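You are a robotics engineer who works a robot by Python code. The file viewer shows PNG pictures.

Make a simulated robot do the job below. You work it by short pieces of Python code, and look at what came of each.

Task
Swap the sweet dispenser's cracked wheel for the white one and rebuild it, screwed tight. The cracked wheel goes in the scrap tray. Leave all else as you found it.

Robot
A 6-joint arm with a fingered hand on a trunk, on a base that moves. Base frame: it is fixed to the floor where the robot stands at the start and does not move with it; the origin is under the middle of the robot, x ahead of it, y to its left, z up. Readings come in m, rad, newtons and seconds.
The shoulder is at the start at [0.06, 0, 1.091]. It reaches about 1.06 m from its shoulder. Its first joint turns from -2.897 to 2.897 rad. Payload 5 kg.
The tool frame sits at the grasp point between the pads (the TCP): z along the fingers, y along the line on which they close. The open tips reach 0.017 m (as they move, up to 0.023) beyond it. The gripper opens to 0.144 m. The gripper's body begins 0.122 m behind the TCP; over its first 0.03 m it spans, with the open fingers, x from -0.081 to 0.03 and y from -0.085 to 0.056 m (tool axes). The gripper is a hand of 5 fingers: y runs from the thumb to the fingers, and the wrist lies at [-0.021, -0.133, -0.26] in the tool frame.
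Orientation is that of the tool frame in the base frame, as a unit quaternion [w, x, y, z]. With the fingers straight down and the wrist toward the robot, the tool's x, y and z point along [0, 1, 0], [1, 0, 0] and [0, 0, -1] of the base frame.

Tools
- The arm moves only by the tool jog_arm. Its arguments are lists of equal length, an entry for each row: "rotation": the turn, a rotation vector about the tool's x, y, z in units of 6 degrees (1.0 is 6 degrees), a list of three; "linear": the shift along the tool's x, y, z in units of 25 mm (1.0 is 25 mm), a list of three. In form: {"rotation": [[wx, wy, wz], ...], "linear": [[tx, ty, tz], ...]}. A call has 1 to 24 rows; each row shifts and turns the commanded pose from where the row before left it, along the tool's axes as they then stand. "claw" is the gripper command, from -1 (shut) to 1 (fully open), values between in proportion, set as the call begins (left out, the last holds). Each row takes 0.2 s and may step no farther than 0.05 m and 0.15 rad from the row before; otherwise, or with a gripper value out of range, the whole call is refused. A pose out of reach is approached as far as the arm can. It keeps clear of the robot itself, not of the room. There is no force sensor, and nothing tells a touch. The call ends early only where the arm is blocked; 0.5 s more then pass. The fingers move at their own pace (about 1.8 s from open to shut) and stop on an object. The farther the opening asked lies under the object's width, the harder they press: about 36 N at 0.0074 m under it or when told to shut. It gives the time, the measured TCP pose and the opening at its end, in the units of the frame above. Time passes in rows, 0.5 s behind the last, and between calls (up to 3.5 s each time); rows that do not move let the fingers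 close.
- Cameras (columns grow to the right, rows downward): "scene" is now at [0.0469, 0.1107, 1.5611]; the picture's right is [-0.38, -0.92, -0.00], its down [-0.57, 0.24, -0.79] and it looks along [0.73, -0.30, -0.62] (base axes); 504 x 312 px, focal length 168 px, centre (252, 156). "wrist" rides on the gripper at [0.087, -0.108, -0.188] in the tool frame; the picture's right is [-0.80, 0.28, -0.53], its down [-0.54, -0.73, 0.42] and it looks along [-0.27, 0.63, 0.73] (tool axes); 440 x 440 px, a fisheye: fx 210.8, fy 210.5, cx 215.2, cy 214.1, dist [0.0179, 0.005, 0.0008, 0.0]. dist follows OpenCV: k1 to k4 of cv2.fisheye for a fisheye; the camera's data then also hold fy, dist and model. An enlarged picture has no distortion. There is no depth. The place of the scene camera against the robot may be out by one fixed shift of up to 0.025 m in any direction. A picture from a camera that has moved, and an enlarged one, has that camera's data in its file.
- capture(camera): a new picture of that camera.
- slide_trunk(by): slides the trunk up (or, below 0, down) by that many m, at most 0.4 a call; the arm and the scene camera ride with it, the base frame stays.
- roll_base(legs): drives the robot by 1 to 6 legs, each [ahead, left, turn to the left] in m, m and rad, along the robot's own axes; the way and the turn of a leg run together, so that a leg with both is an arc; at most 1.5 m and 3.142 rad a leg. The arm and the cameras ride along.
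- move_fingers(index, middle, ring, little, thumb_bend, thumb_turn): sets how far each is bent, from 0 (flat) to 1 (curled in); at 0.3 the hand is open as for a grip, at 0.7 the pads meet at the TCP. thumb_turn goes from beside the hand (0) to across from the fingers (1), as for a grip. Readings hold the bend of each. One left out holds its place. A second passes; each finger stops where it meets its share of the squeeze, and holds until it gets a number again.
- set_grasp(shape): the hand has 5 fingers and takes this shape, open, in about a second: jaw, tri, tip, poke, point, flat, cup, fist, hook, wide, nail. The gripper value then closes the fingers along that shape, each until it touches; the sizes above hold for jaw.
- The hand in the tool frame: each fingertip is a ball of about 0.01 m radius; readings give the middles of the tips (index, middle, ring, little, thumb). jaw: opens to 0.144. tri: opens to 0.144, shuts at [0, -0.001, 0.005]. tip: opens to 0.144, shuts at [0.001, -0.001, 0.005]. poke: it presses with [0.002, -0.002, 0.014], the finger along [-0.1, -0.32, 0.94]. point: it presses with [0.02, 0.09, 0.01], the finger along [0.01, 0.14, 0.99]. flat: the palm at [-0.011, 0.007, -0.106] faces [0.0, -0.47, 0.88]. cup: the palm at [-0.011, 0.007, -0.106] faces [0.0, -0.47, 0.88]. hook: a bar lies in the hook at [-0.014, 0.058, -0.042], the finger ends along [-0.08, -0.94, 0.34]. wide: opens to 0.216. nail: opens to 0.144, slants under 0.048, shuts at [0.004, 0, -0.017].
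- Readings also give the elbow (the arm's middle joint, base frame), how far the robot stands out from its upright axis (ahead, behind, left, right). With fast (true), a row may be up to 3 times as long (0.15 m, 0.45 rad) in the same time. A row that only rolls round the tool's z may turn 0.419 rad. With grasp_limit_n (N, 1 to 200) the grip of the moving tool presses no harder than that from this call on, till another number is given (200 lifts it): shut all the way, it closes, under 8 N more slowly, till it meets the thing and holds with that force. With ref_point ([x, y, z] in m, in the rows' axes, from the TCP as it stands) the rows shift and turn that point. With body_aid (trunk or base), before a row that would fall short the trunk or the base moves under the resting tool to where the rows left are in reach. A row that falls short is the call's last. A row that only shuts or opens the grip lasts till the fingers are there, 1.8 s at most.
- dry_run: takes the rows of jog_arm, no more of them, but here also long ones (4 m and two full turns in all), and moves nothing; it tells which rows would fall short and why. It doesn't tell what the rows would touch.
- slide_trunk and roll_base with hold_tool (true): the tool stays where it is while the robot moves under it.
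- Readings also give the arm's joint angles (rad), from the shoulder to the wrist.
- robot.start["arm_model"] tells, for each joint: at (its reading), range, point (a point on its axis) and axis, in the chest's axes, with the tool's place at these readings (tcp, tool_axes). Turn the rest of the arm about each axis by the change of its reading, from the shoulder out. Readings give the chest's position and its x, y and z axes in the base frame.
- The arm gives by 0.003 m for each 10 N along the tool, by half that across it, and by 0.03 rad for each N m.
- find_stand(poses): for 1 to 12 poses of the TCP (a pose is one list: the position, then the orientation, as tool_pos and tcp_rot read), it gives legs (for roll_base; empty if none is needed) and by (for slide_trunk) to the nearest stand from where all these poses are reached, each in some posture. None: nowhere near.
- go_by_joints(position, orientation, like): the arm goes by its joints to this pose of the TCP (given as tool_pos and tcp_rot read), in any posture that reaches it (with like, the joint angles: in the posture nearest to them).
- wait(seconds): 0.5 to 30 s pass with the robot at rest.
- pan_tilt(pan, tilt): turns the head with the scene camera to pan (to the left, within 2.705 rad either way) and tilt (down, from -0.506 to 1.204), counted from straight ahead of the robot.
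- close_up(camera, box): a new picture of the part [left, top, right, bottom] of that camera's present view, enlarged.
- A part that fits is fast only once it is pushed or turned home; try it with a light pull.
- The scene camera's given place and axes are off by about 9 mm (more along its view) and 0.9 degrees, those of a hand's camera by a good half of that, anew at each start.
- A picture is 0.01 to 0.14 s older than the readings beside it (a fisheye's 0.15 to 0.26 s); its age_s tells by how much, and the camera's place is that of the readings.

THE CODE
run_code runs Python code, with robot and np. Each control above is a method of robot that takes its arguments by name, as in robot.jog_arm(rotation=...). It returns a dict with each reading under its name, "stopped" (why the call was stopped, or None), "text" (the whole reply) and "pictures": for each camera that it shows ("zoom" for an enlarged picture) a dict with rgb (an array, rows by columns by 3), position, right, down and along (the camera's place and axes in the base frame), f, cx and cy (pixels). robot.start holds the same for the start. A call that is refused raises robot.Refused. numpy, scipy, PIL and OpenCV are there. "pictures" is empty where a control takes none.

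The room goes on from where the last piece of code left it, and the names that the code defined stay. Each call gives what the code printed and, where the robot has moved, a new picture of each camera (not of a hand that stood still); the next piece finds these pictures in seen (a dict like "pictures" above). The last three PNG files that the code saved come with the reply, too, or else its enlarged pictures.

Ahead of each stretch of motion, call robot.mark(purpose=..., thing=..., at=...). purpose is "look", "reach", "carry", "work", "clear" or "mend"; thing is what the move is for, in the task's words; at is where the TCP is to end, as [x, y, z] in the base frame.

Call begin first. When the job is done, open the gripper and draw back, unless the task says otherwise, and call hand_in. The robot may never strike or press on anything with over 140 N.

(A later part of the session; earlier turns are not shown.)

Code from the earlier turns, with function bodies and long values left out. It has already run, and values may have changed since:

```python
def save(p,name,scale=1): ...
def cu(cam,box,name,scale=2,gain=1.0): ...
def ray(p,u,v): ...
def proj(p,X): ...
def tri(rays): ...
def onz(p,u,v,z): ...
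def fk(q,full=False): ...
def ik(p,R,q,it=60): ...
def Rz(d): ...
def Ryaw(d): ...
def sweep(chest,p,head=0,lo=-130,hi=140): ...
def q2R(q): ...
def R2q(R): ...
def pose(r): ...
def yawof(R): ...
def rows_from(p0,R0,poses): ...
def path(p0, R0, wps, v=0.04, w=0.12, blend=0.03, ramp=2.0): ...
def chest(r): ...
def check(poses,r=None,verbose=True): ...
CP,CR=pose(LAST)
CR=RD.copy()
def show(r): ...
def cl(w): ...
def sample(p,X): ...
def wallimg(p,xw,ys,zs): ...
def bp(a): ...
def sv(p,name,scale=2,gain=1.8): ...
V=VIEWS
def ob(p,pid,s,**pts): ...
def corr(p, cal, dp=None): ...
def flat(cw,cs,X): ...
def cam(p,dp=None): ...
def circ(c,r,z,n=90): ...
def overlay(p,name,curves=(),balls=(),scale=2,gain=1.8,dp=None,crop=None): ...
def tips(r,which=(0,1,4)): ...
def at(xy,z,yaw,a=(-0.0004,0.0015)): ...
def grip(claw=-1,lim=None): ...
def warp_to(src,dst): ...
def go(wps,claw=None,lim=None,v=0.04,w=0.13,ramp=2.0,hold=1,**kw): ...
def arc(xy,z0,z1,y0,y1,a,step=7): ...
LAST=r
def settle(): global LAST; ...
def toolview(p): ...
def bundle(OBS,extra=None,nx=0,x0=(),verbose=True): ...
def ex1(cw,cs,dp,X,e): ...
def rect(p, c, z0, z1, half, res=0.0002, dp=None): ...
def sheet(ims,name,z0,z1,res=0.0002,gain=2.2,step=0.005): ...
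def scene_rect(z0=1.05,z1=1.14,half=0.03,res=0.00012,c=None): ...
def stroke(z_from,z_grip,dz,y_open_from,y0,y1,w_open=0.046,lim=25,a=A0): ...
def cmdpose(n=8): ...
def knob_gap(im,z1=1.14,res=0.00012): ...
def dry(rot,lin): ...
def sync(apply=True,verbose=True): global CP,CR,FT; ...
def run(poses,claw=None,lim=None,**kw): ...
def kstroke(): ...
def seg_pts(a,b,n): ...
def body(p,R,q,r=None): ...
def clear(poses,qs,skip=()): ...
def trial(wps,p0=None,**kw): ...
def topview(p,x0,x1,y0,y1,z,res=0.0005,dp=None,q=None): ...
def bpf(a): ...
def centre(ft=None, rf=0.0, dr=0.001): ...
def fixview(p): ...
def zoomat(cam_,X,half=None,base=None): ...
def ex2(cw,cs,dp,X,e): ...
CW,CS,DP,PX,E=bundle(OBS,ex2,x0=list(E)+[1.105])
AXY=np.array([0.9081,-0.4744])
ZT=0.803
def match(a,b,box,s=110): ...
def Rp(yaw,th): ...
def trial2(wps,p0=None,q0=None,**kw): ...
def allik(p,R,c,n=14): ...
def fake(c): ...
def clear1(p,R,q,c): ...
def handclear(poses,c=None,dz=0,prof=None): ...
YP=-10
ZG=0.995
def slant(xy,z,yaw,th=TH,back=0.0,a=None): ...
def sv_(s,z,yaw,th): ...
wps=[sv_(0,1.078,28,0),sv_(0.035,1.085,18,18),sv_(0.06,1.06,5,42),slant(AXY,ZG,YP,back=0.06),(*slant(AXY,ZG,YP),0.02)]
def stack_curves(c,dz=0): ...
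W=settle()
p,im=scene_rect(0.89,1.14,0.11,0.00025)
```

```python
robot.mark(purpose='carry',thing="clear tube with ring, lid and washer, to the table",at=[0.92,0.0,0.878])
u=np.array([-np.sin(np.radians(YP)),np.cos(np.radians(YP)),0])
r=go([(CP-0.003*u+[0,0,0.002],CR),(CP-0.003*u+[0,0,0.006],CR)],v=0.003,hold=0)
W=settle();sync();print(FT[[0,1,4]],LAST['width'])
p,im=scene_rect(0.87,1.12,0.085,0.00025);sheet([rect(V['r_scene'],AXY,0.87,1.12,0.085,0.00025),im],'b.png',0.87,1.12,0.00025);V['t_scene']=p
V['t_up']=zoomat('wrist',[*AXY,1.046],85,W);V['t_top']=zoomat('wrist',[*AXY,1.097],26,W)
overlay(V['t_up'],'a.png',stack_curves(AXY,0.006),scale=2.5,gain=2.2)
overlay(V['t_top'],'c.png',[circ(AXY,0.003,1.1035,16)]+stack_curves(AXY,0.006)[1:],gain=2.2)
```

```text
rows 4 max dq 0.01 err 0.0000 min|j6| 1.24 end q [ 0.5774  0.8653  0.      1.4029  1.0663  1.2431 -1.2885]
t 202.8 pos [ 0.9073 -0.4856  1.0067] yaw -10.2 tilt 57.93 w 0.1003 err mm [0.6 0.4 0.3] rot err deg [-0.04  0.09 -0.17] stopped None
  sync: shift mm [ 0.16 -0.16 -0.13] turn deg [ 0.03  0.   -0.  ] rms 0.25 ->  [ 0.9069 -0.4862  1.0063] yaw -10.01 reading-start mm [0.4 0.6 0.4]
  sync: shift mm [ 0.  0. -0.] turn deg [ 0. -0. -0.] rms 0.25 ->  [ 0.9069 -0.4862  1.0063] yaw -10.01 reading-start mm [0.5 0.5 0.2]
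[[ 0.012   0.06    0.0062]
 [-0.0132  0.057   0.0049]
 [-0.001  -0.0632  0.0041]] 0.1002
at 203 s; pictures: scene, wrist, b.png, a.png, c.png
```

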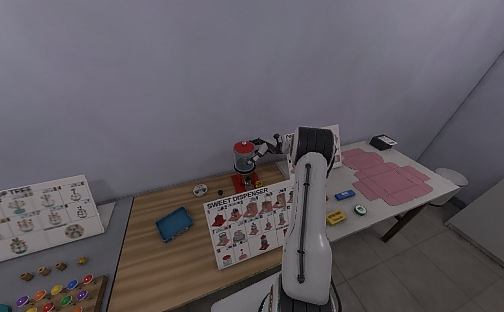

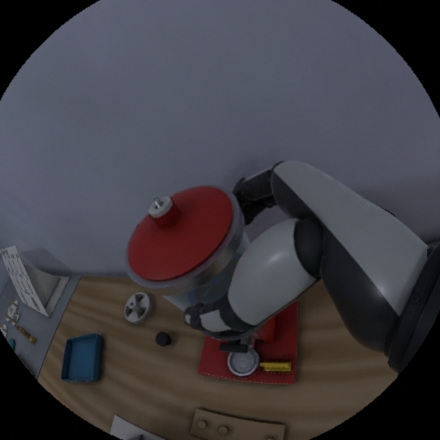

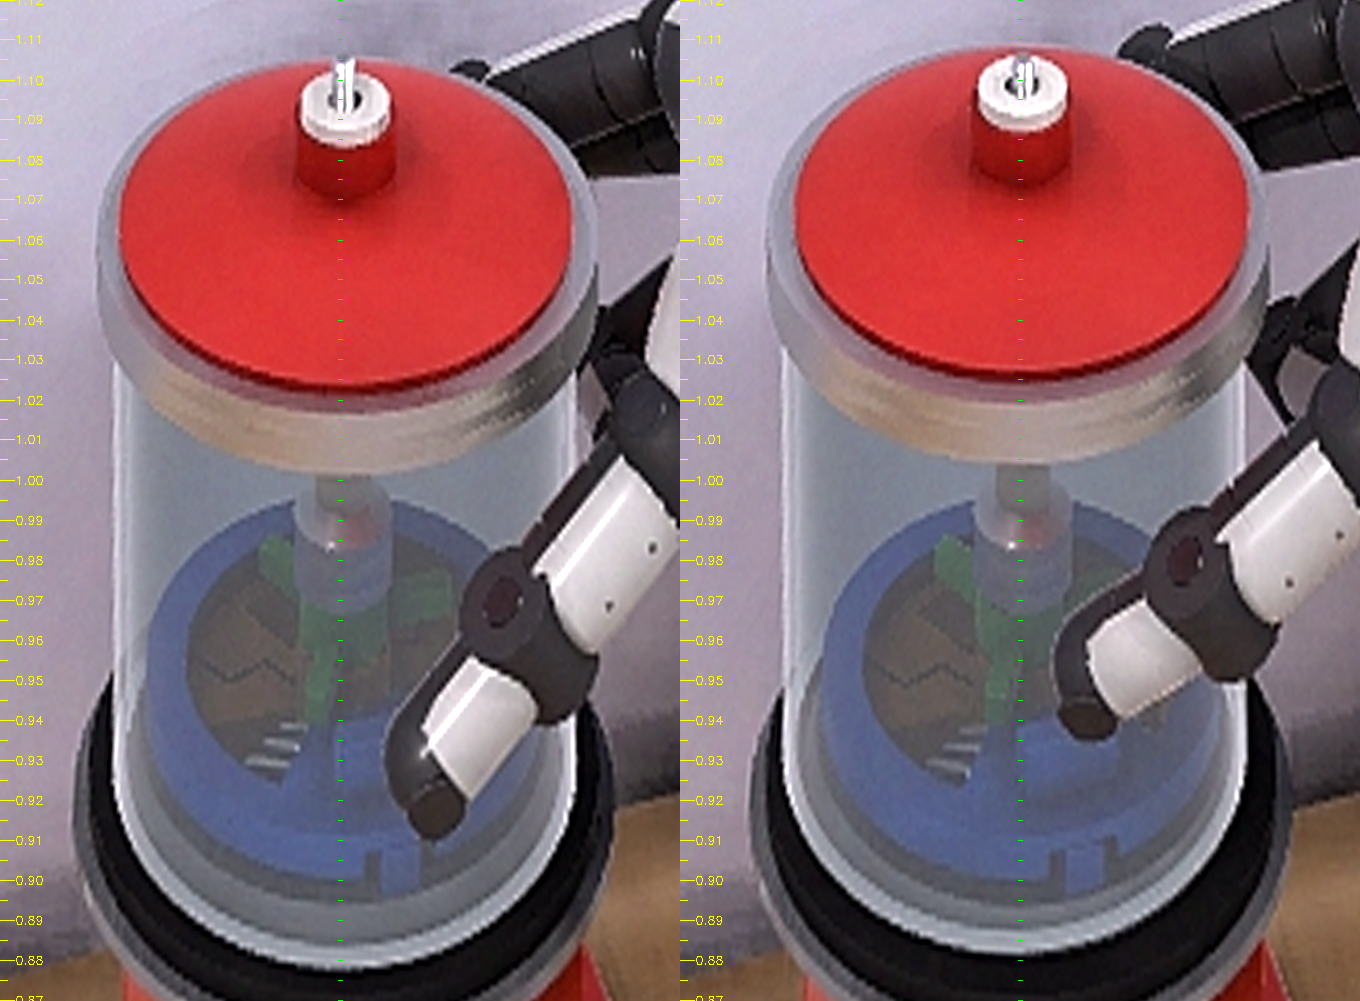

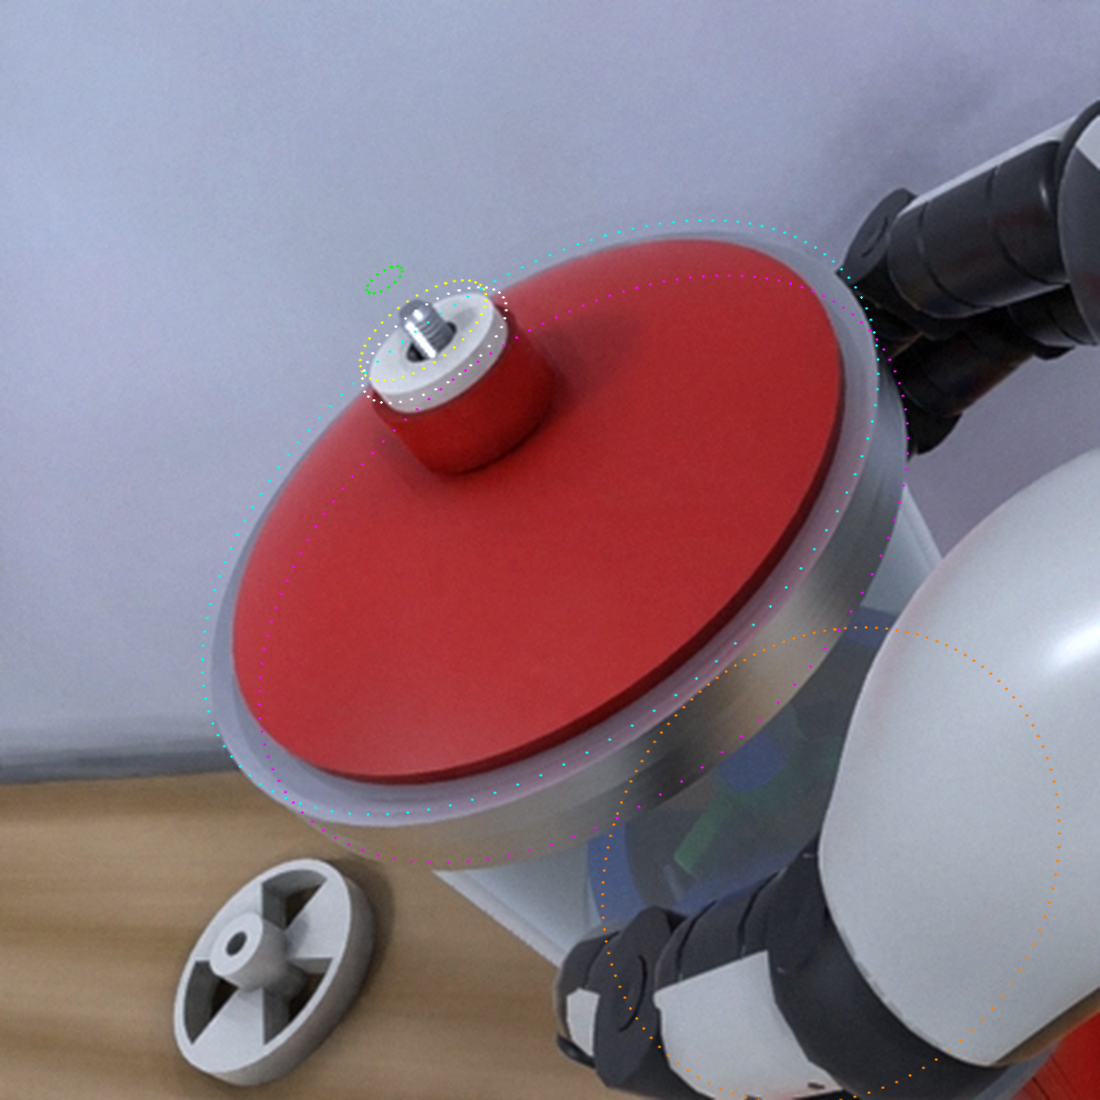

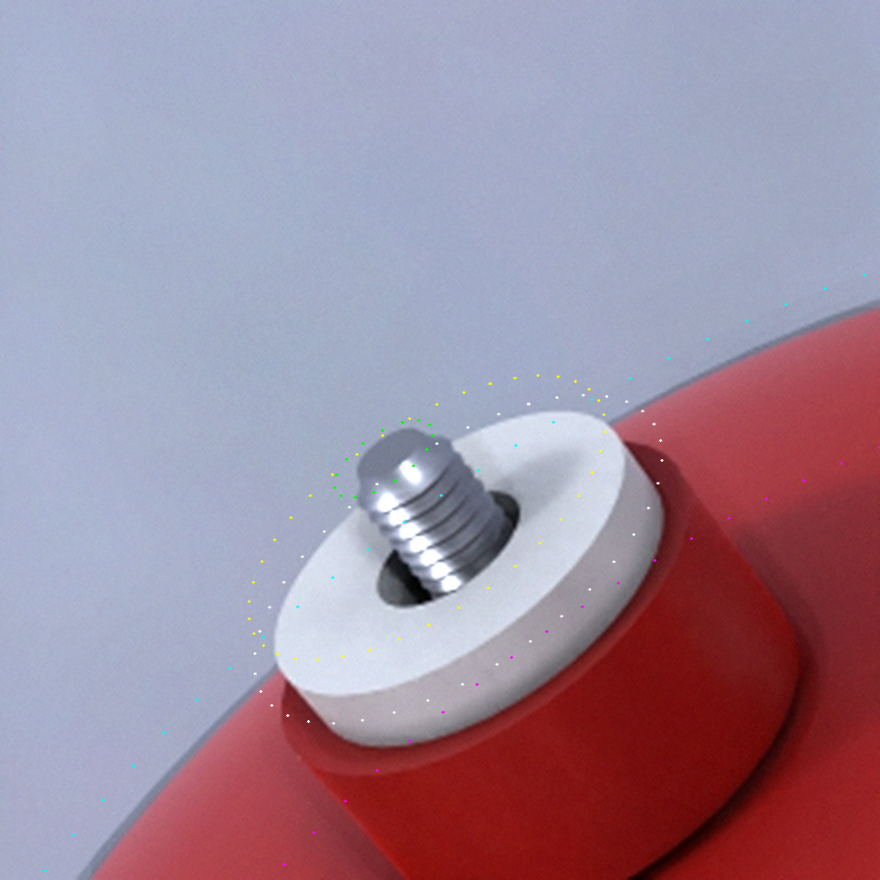

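```python
LAST=robot.wait(seconds=1.0);W=robot.capture(camera='wrist')['pictures']['wrist'];sync();print(FT[[0,1,4]],LAST['width'],LAST['bend'])
p,im=scene_rect(0.87,1.12,0.085,0.00025);sheet([rect(V['t_scene'],AXY,0.87,1.12,0.085,0.00025),im],'b.png',0.87,1.12,0.00025);V['u_scene']=p
V['u_top']=zoomat('wrist',[*AXY,1.097],26,W)
overlay(V['u_top'],'c.png',[circ(AXY,0.003,1.1035,16)]+stack_curves(AXY,0.006)[1:],gain=2.2)
V['u_th']=zoomat('wrist',CP+CR@FT[4],30,W);sv(V['u_th'],'a.png',2,2.2)
```

```text
sync: shift mm [ 0.01 -0.03  0.02] turn deg [-0.01  0.    0.01] rms 0.25 ->  [ 0.9069 -0.4862  1.0063] yaw -9.99 reading-start mm [0.5 0.4 0.1]
[[ 0.012   0.06    0.0062]
 [-0.0132  0.057   0.0049]
 [-0.     -0.0632  0.0041]] 0.0995 [0.42, 0.44, 1.0, 1.0, 0.42, 0.99]
at 204 s; pictures: scene, wrist, b.png, c.png, a.png
```

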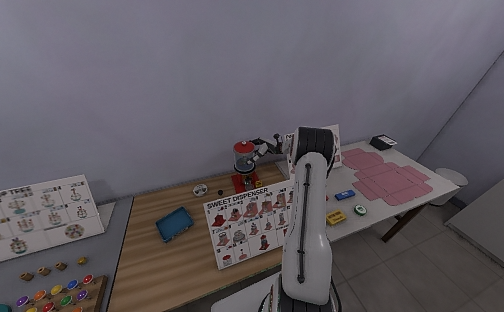

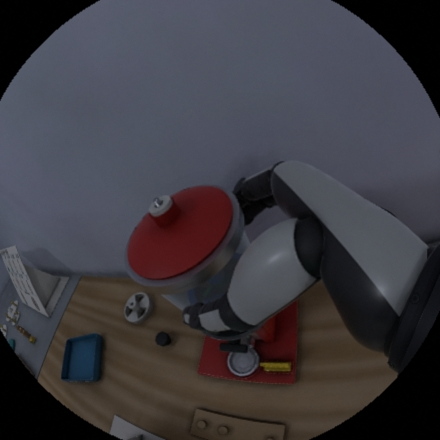

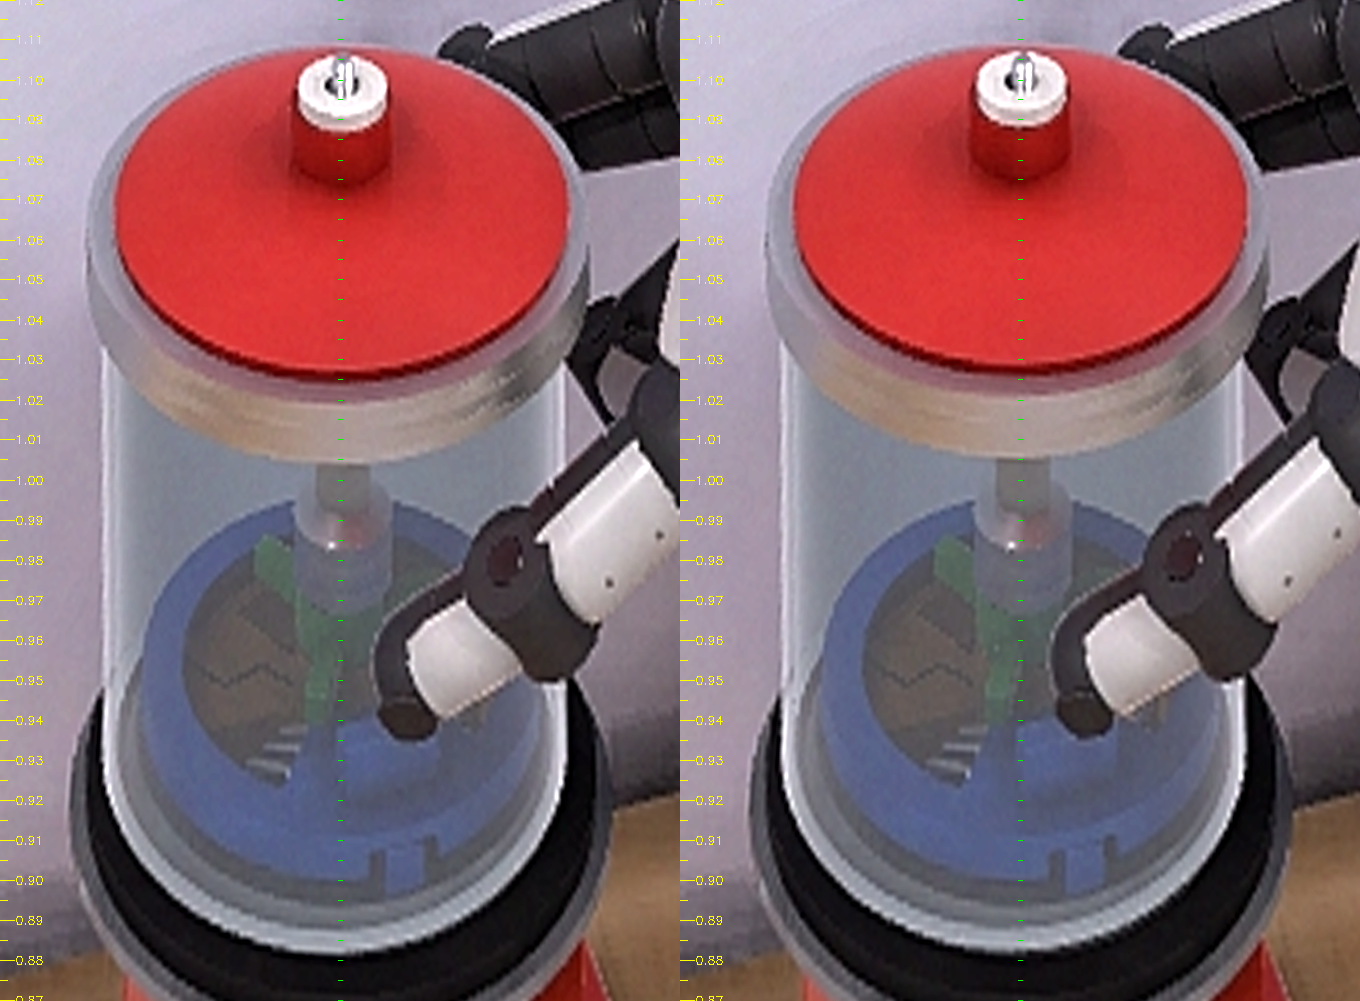

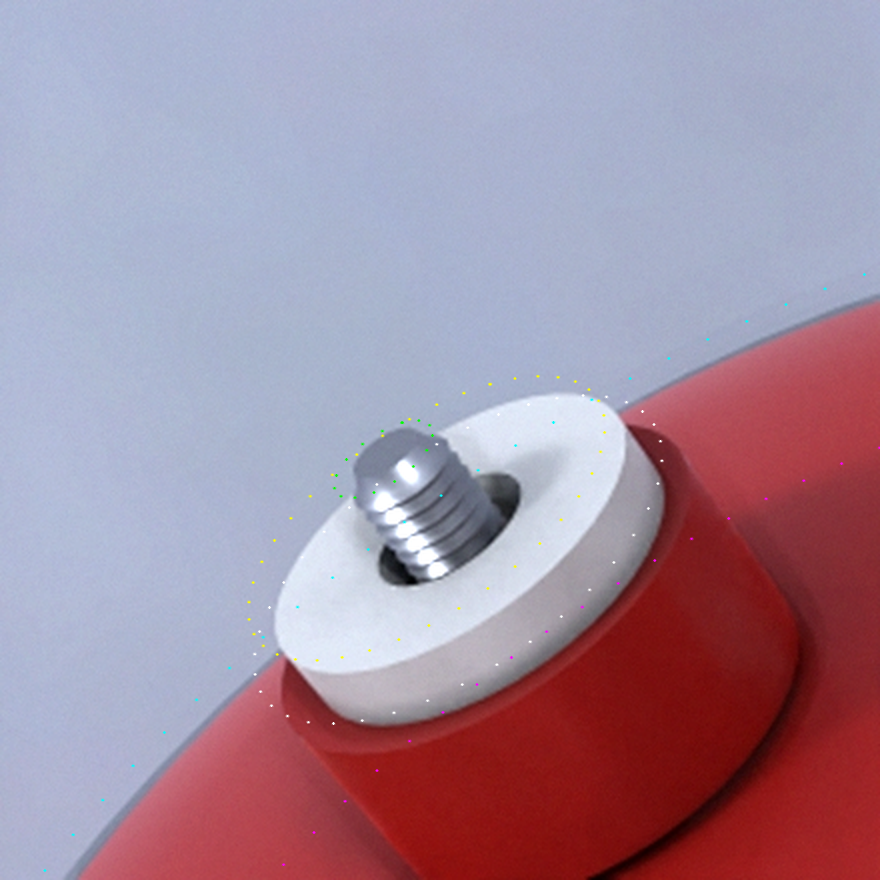

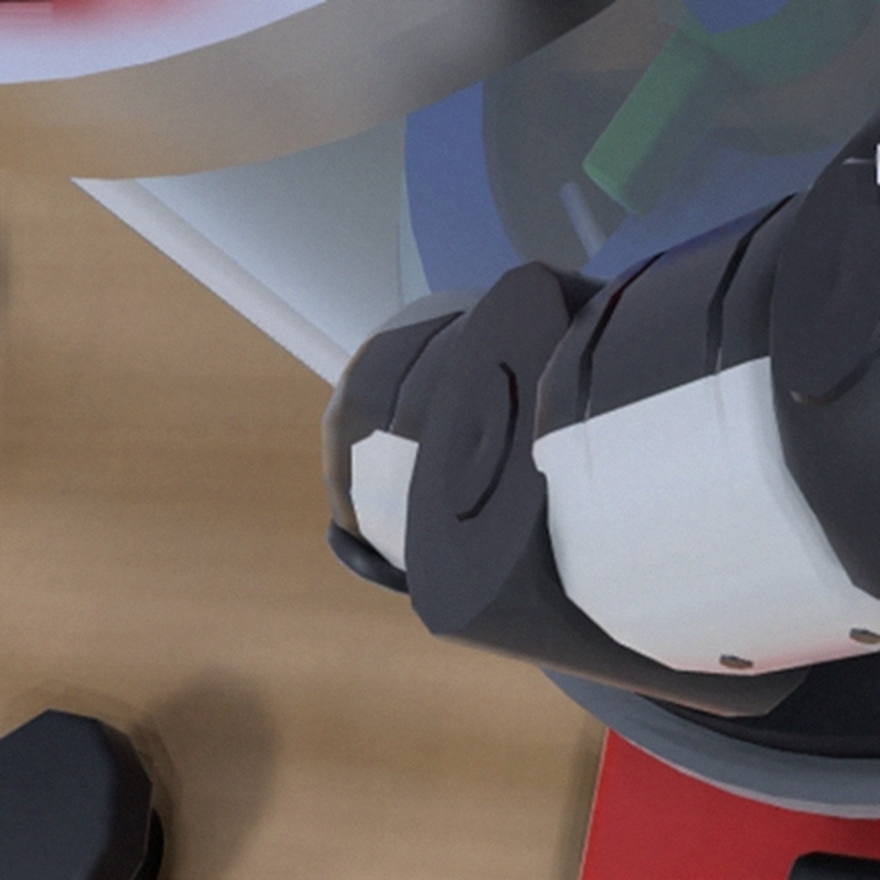

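```python
d=0.001*np.array([np.cos(np.radians(240)),np.sin(np.radians(240)),0])
r=go([(CP+d+[0,0,0.004],CR),(CP+d+[0,0,0.018],CR)],v=0.004,hold=0)
W=settle();sync();print(FT[[0,1,4]],LAST['width'])
p,im=scene_rect(0.87,1.14,0.085,0.00025);sheet([rect(V['r_scene'],AXY,0.87,1.14,0.085,0.00025),im],'b.png',0.87,1.14,0.00025);V['v_scene']=p
V['v_up']=zoomat('wrist',[*AXY,1.064],85,W);V['v_top']=zoomat('wrist',[*AXY,1.115],26,W)
overlay(V['v_up'],'a.png',stack_curves(AXY,0.0225),scale=2.5,gain=2.2)
overlay(V['v_top'],'c.png',stack_curves(AXY,0.0225)[1:],gain=2.2)
```

```text
rows 6 max dq 0.01 err 0.0000 min|j6| 1.25 end q [ 0.58    0.8352  0.      1.4057  1.0475  1.2514 -1.261 ]
t 205.8 pos [ 0.9064 -0.4871  1.0231] yaw -10.2 tilt 57.93 w 0.0995 err mm [-0.  -0.  -1.2] rot err deg [-0.05  0.08 -0.17] stopped None
  sync: shift mm [-0.11  0.15  0.06] turn deg [-0.01  0.   -0.  ] rms 0.25 ->  [ 0.9063 -0.4869  1.0244] yaw -10.00 reading-start mm [ 0.1 -0.2 -1.3]
  sync: shift mm [-0. -0.  0.] turn deg [-0. -0. -0.] rms 0.25 ->  [ 0.9063 -0.4869  1.0244] yaw -10.00 reading-start mm [ 0.1 -0.1 -1.4]
[[ 0.0118  0.0599  0.0062]
 [-0.0131  0.0572  0.0048]
 [-0.     -0.063   0.004 ]] 0.0995
at 206 s; pictures: scene, wrist, b.png, a.png, c.png
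```

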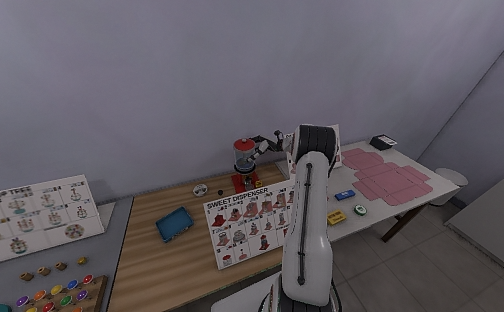

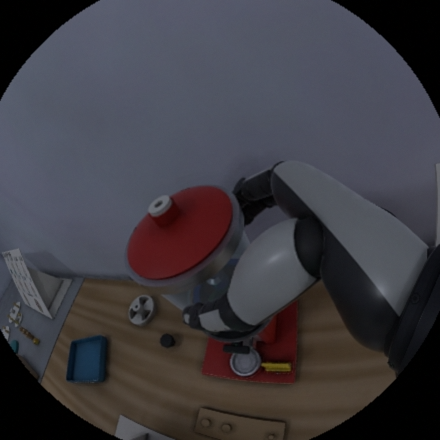

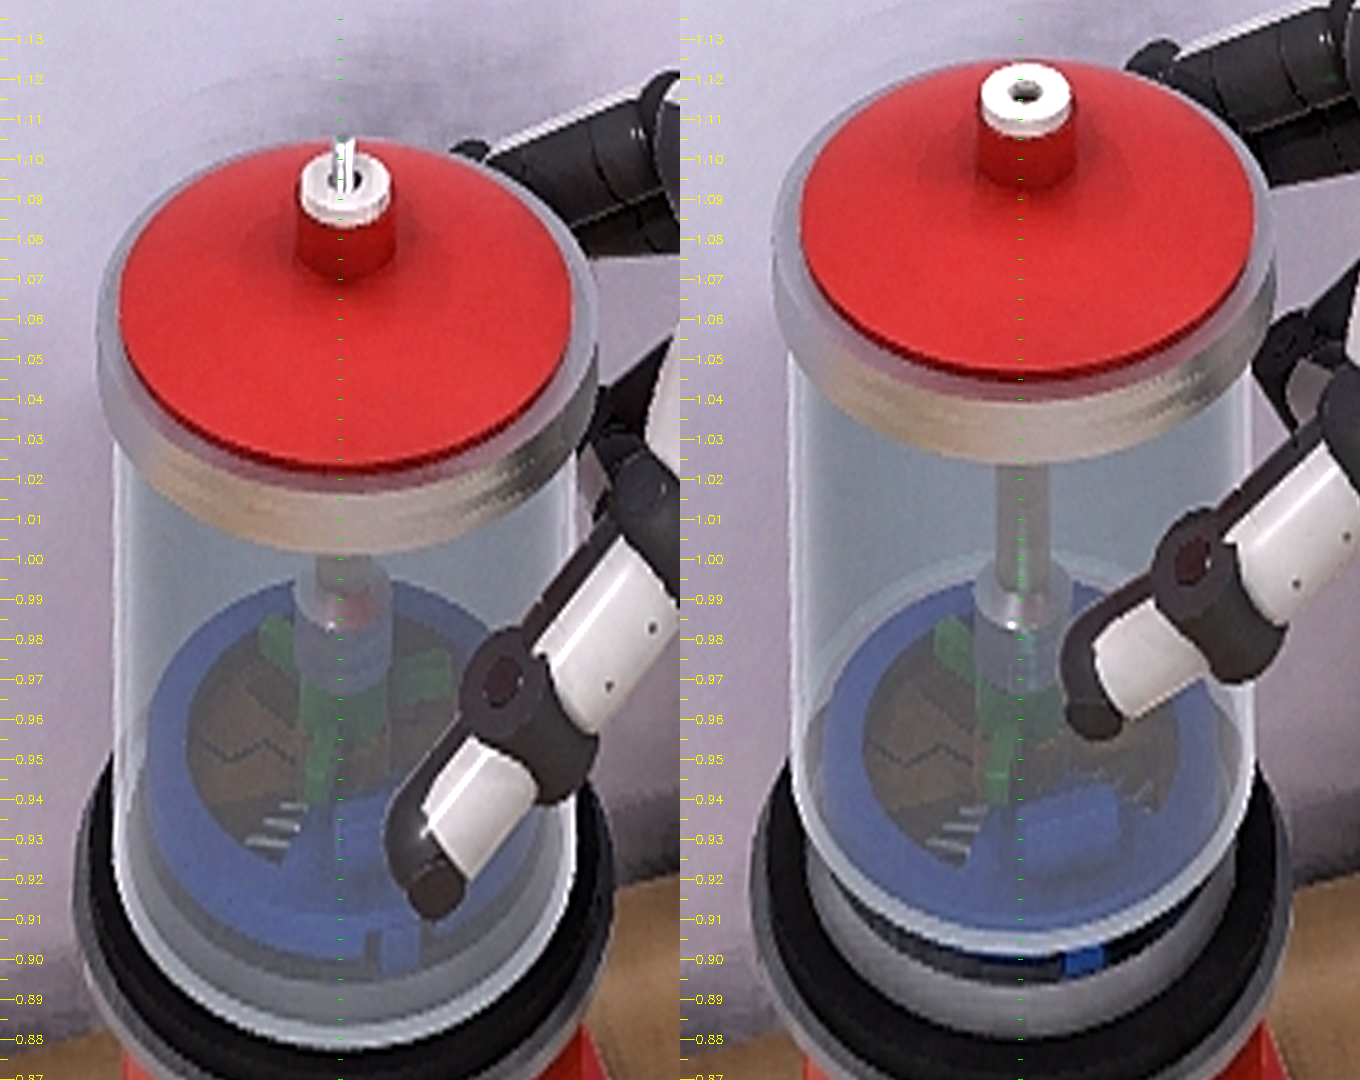

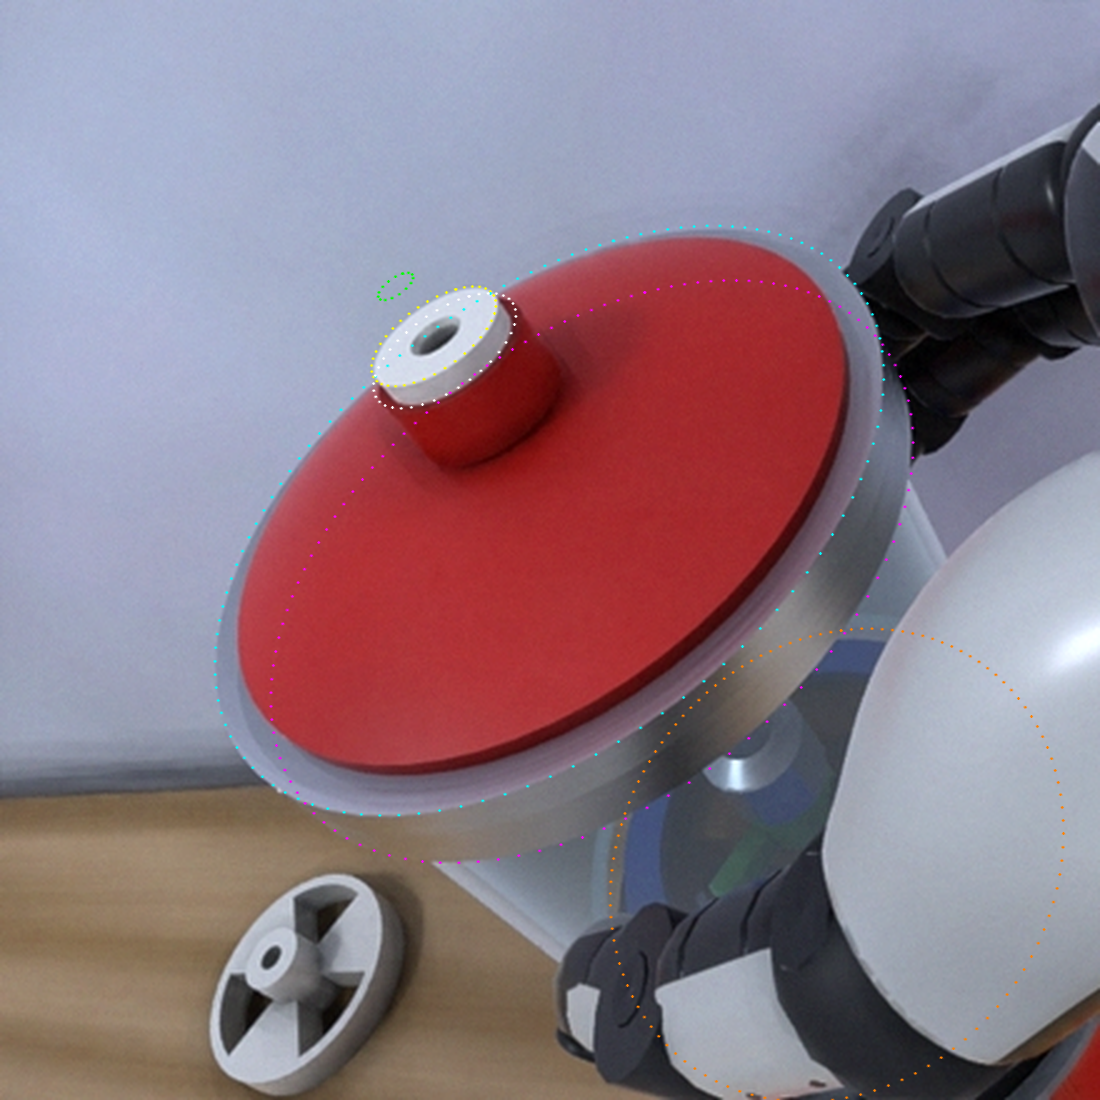

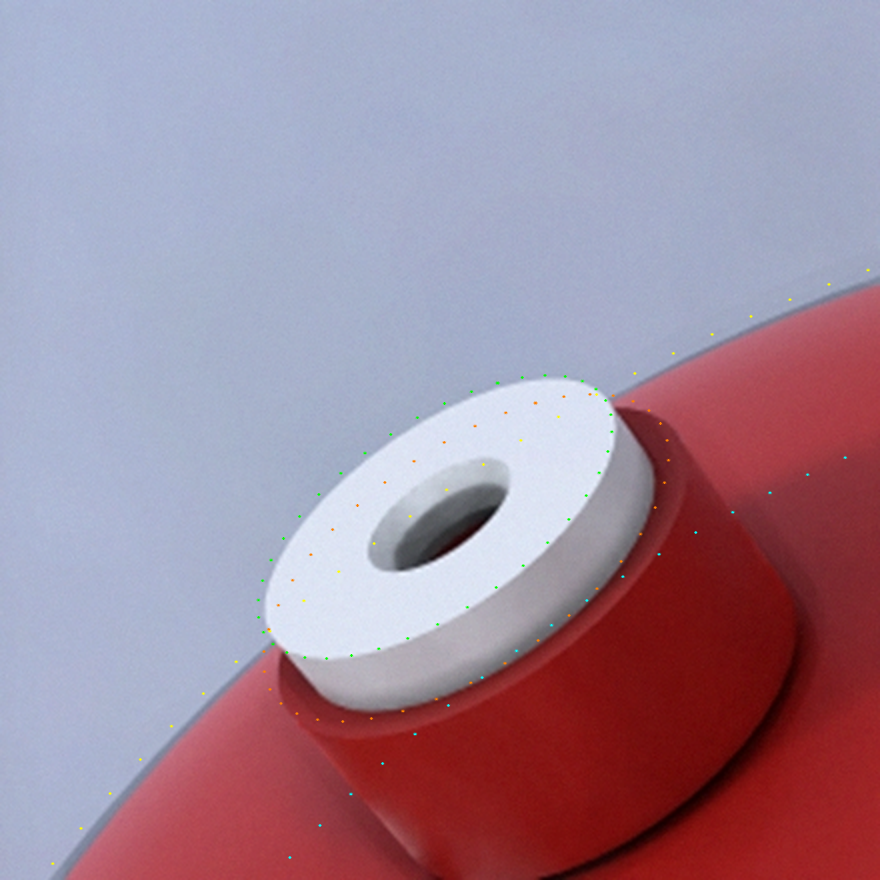

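```python
def ztrue(p,zr,rad,c=None):
    c=AXY if c is None else c
    o=cam(p)['position'];D=np.linalg.norm(c-o[:2]);return o[2]+(zr-o[2])*(D-rad)/D
print('tube bottom seated',ztrue(V['r_scene'],0.8775,0.058),'now',ztrue(V['v_scene'],0.9005,0.058),'ring bottom',ztrue(V['r_scene'],1.0015,0.0625),ztrue(V['v_scene'],1.024,0.0625))
GL_REF=(CP.copy(),CR.copy())
overlay(V['v_scene'],'a.png',[circ(AXY,0.058,0.9545,120),circ(AXY,0.0625,1.0485+0.0225,120),circ(AXY,0.0625,1.063+0.0225,120)],scale=3,gain=2.2)
```

```text
tube bottom seated 0.9329990250222555 now 0.9542783459442643 ring bottom 1.0511933451611892 1.071876255572709
at 206 s; pictures: a.png
```

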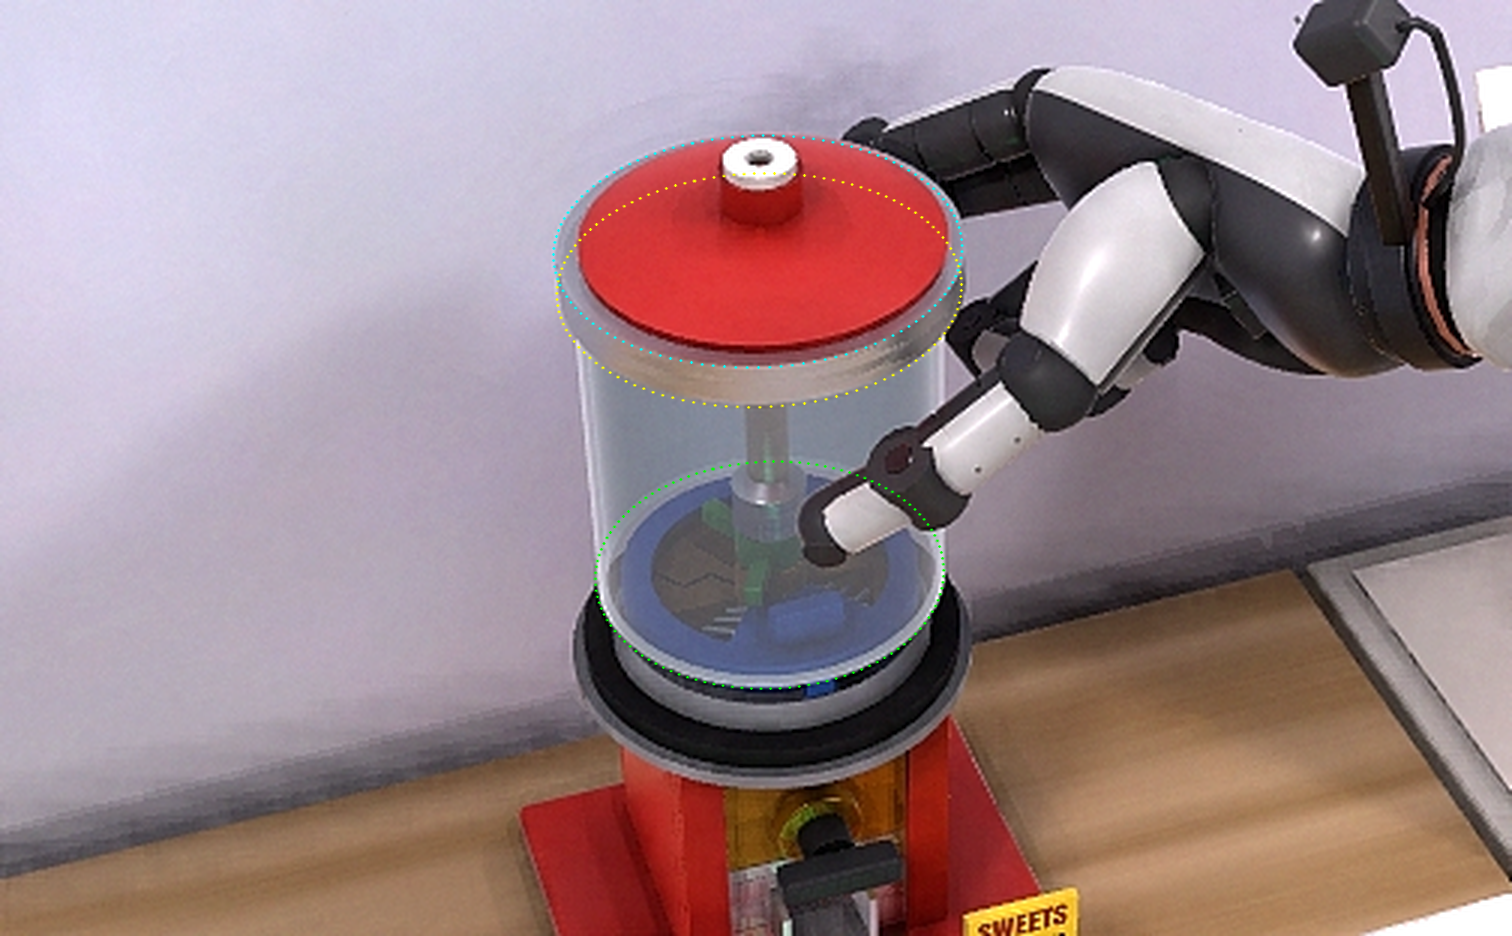

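```python
AO=CR.T@(np.r_[AXY,0.954]-CP);print(AO)
PG=np.array([0.92,0.0]);YPG=2
def stk(xy,zb,yaw,a=None): return slant(xy,zb,yaw,a=AO if a is None else a)
wps=[(*stk(AXY,0.975,YP),0.012),stk(AXY,1.135,YP),stk([0.91,-0.33],1.135,-6),stk([0.915,-0.10],0.97,0),stk(PG,0.90,YPG),(*stk(PG,ZT+0.02,YPG),0.025),(*stk(PG,ZT+0.004,YPG),0.008)]
pp,qs,s=trial2(wps,v=0.04,ramp=2.5);print(s,clear(pp,qs,('disp',)),clear(pp[-12:],qs[-12:]))
for p,R in pp:
    b=p+R@AO;print(np.round(b,3),round(np.linalg.norm(b[:2]-AXY),3),end=' | ')
```

```text
[-0.053  -0.0004  0.048 ]
rows 27 dq 0.07 err 0.0000 j6 0.81 {'card': 0.058, 'wall': 0.055} {'card': 0.058, 'wall': 0.055, 'disp': 0.06}
[ 0.908 -0.474  0.958] 0.0 | [ 0.908 -0.474  0.969] 0.0 | [ 0.908 -0.474  0.992] 0.0 | [ 0.908 -0.474  1.03 ] 0.0 | [ 0.908 -0.474  1.068] 0.0 | [ 0.908 -0.474  1.107] 0.0 | [ 0.908 -0.46   1.131] 0.014 | [ 0.909 -0.425  1.135] 0.049 | [ 0.909 -0.387  1.135] 0.088 | [ 0.91  -0.348  1.134] 0.126 | [ 0.91  -0.314  1.122] 0.161 | [ 0.911 -0.282  1.101] 0.192 | [ 0.912 -0.251  1.078] 0.224 | [ 0.912 -0.219  1.055] 0.255 | [ 0.913 -0.188  1.033] 0.287 | [ 0.914 -0.156  1.01 ] 0.318 | [ 0.914 -0.125  0.988] 0.349 | [ 0.915 -0.094  0.966] 0.381 | [ 0.917 -0.062  0.943] 0.412 | [ 0.918 -0.03   0.921] 0.444 | [ 0.92  -0.006  0.899] 0.468 | [0.92  0.    0.875] 0.475 | [0.92  0.    0.851] 0.475 | [0.92  0.    0.829] 0.475 | [0.92  0.    0.816] 0.475 | [0.92 0.   0.81] 0.475 | [0.92  0.    0.807] 0.475 |
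at 206 s; pictures: none, as the robot has not moved
```

```python
pp=path(CP,CR,wps,v=0.044,ramp=2.5)
if len(pp)>24: pp=path(CP,CR,wps[:5]+[(*stk(PG,ZT+0.02,YPG),0.03),(*stk(PG,ZT+0.005,YPG),0.012)],v=0.046,ramp=2.4)
print(len(pp));check(pp)
r=run(pp)
W=settle();print(FT[[0,1,4]])
dzp=(CP+CR@AO)[2]-0.954+0.0225
V['w_up']=zoomat('wrist',[*PG,1.04+dzp],85,W)
overlay(V['w_up'],'a.png',stack_curves(PG,dzp),scale=2.5,gain=2.2)
V['w_scene']=zoomat('scene',[*PG,0.89]);overlay(V['w_scene'],'b.png',[circ(PG,0.058,ZT+0.005,120),circ(PG,0.0625,1.0485+dzp,120),circ(PG,0.0625,1.063+dzp,120)],scale=3,gain=2.2)
```

```text
23
rows 23 max dq 0.08 err 0.0000 min|j6| 0.81 end q [-0.1603  1.038   0.      1.4707  1.8126  0.8525 -1.5328]
t 212.1 pos [ 0.9208 -0.0131  0.8776] yaw 2.2 tilt 57.88 w 0.0991 err mm [-0.1 -0.4 -0.8] rot err deg [-0.11 -0.28  0.17] stopped None
  sync: shift mm [ 0.19  0.21 -0.06] turn deg [ 0.   -0.01 -0.01] rms 0.24 ->  [ 0.921  -0.0124  0.8783] yaw 1.99 reading-start mm [-0.2 -0.7 -0.7]
[[ 0.0118  0.0601  0.0061]
 [-0.0132  0.0568  0.0048]
 [ 0.0001 -0.0631  0.0041]]
at 213 s; pictures: scene, wrist, a.png, b.png
```

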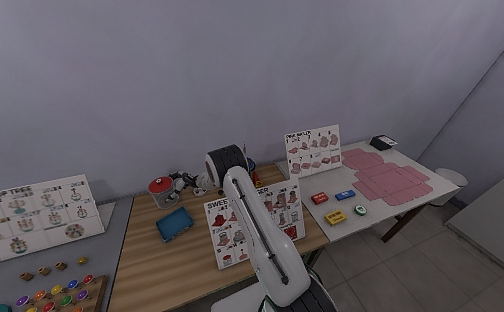

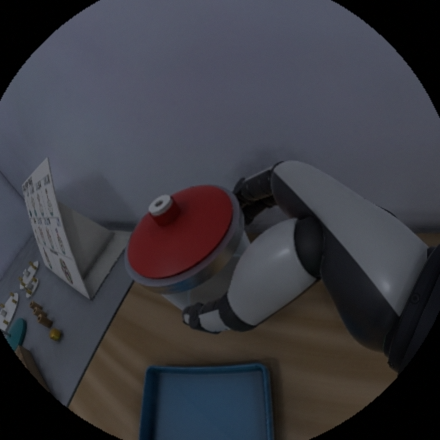

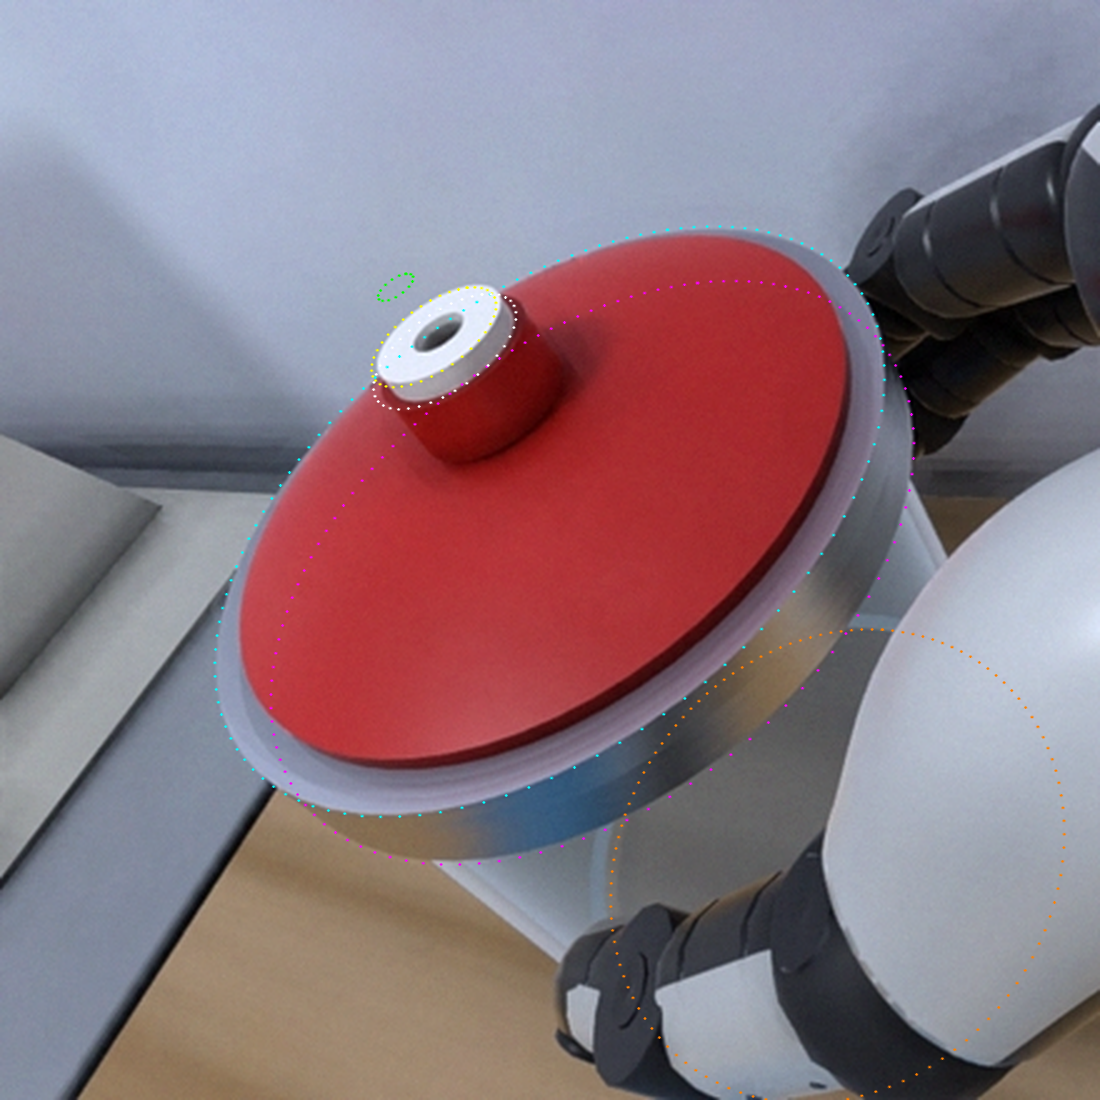

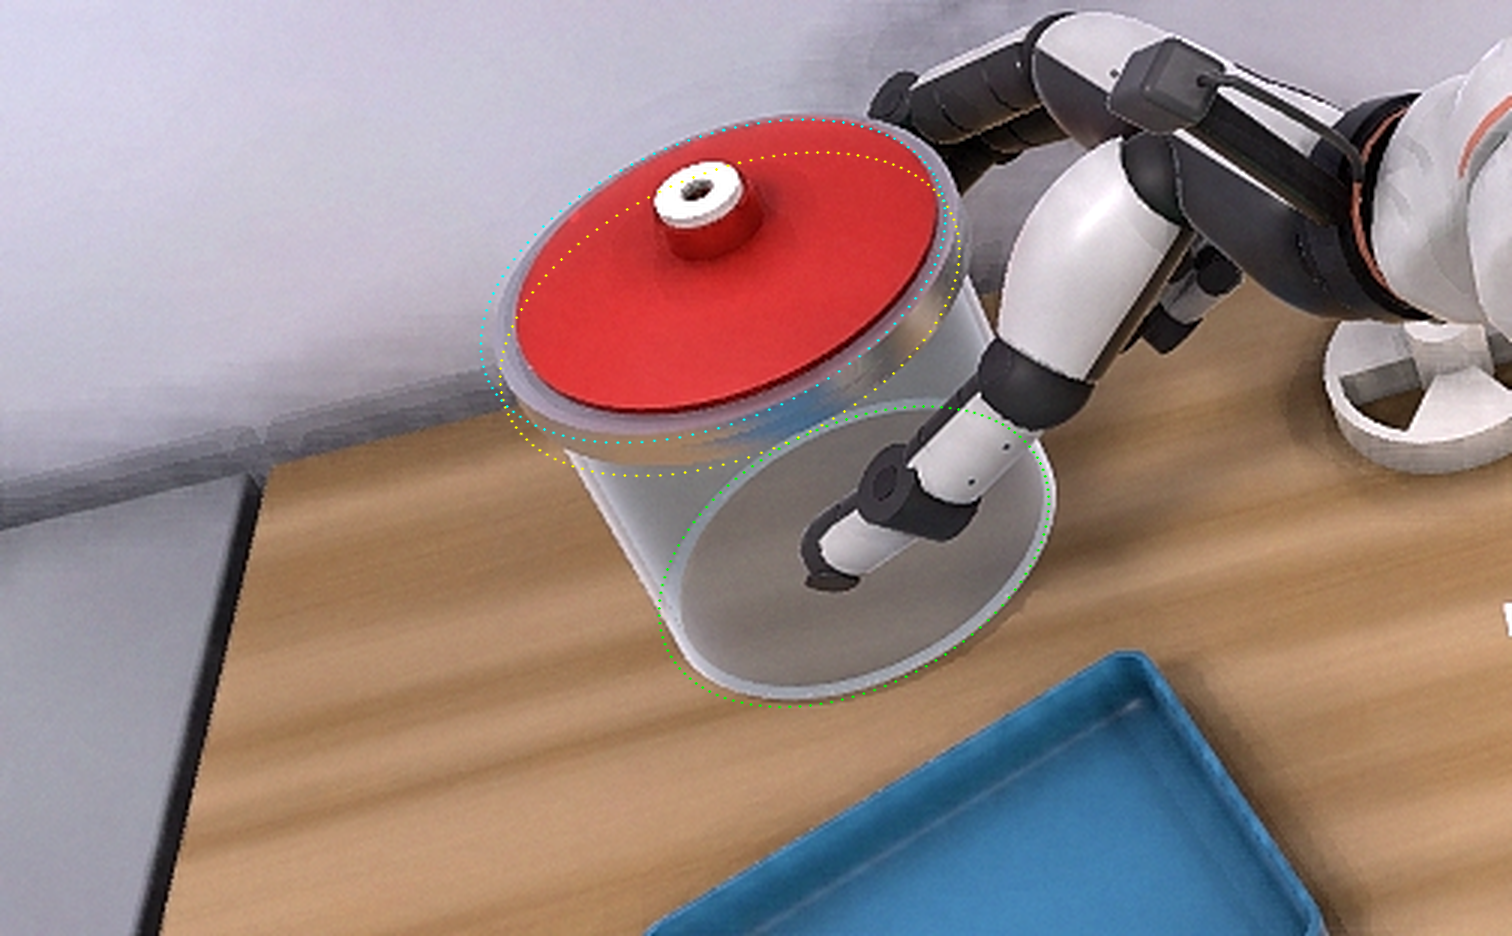

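```python
r=go([(CP+[0,0,-0.006],CR)],v=0.003,hold=0)
W=settle();dzp=(CP+CR@AO)[2]-0.954+0.0225
V['x_down']=zoomat('wrist',[*PG,1.04+dzp],85,W)
overlay(V['x_down'],'b.png',stack_curves(PG,dzp),scale=2,gain=2.2)
robot.mark(purpose='clear',thing="clear tube with ring, lid and washer",at=list(CP-0.1*CR[:,2]))
r=grip(cl(0.14))
W=settle();GL_PARK=(CP.copy(),CR.copy())
V['x_rel']=zoomat('wrist',[*PG,1.04+dzp],85,W);V['x_top']=zoomat('wrist',[*PG,1.093+dzp],26,W)
overlay(V['x_rel'],'a.png',stack_curves(PG,dzp),scale=2,gain=2.2)
overlay(V['x_top'],'c.png',stack_curves(PG,dzp)[1:],gain=2.2)
```

```text
rows 3 max dq 0.01 err 0.0000 min|j6| 0.86 end q [-0.1546  1.0509  0.      1.4604  1.8081  0.859  -1.536 ]
t 213.5 pos [ 0.9217 -0.0127  0.8717] yaw 2.2 tilt 57.88 w 0.0991 err mm [ 0.7 -0.3 -0.6] rot err deg [-0.11 -0.26  0.17] stopped None
  sync: shift mm [ 0.  0. -0.] turn deg [ 0. -0. -0.] rms 0.24 ->  [ 0.921  -0.0124  0.8723] yaw 1.99 reading-start mm [ 0.7 -0.3 -0.6]
t 219.1 pos [ 0.9216 -0.0124  0.8718] yaw 2.1 tilt 57.95 w 0.1354 err mm [ 0.6  0.  -0.5] rot err deg [-0.05 -0.11  0.07] stopped None
  sync: shift mm [-0.03 -0.11 -0.05] turn deg [-0.02 -0.03 -0.03] rms 0.25 ->  [ 0.921  -0.0126  0.8723] yaw 1.96 reading-start mm [ 0.6  0.2 -0.5]
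at 220 s; pictures: scene, wrist, b.png, a.png, c.png
```

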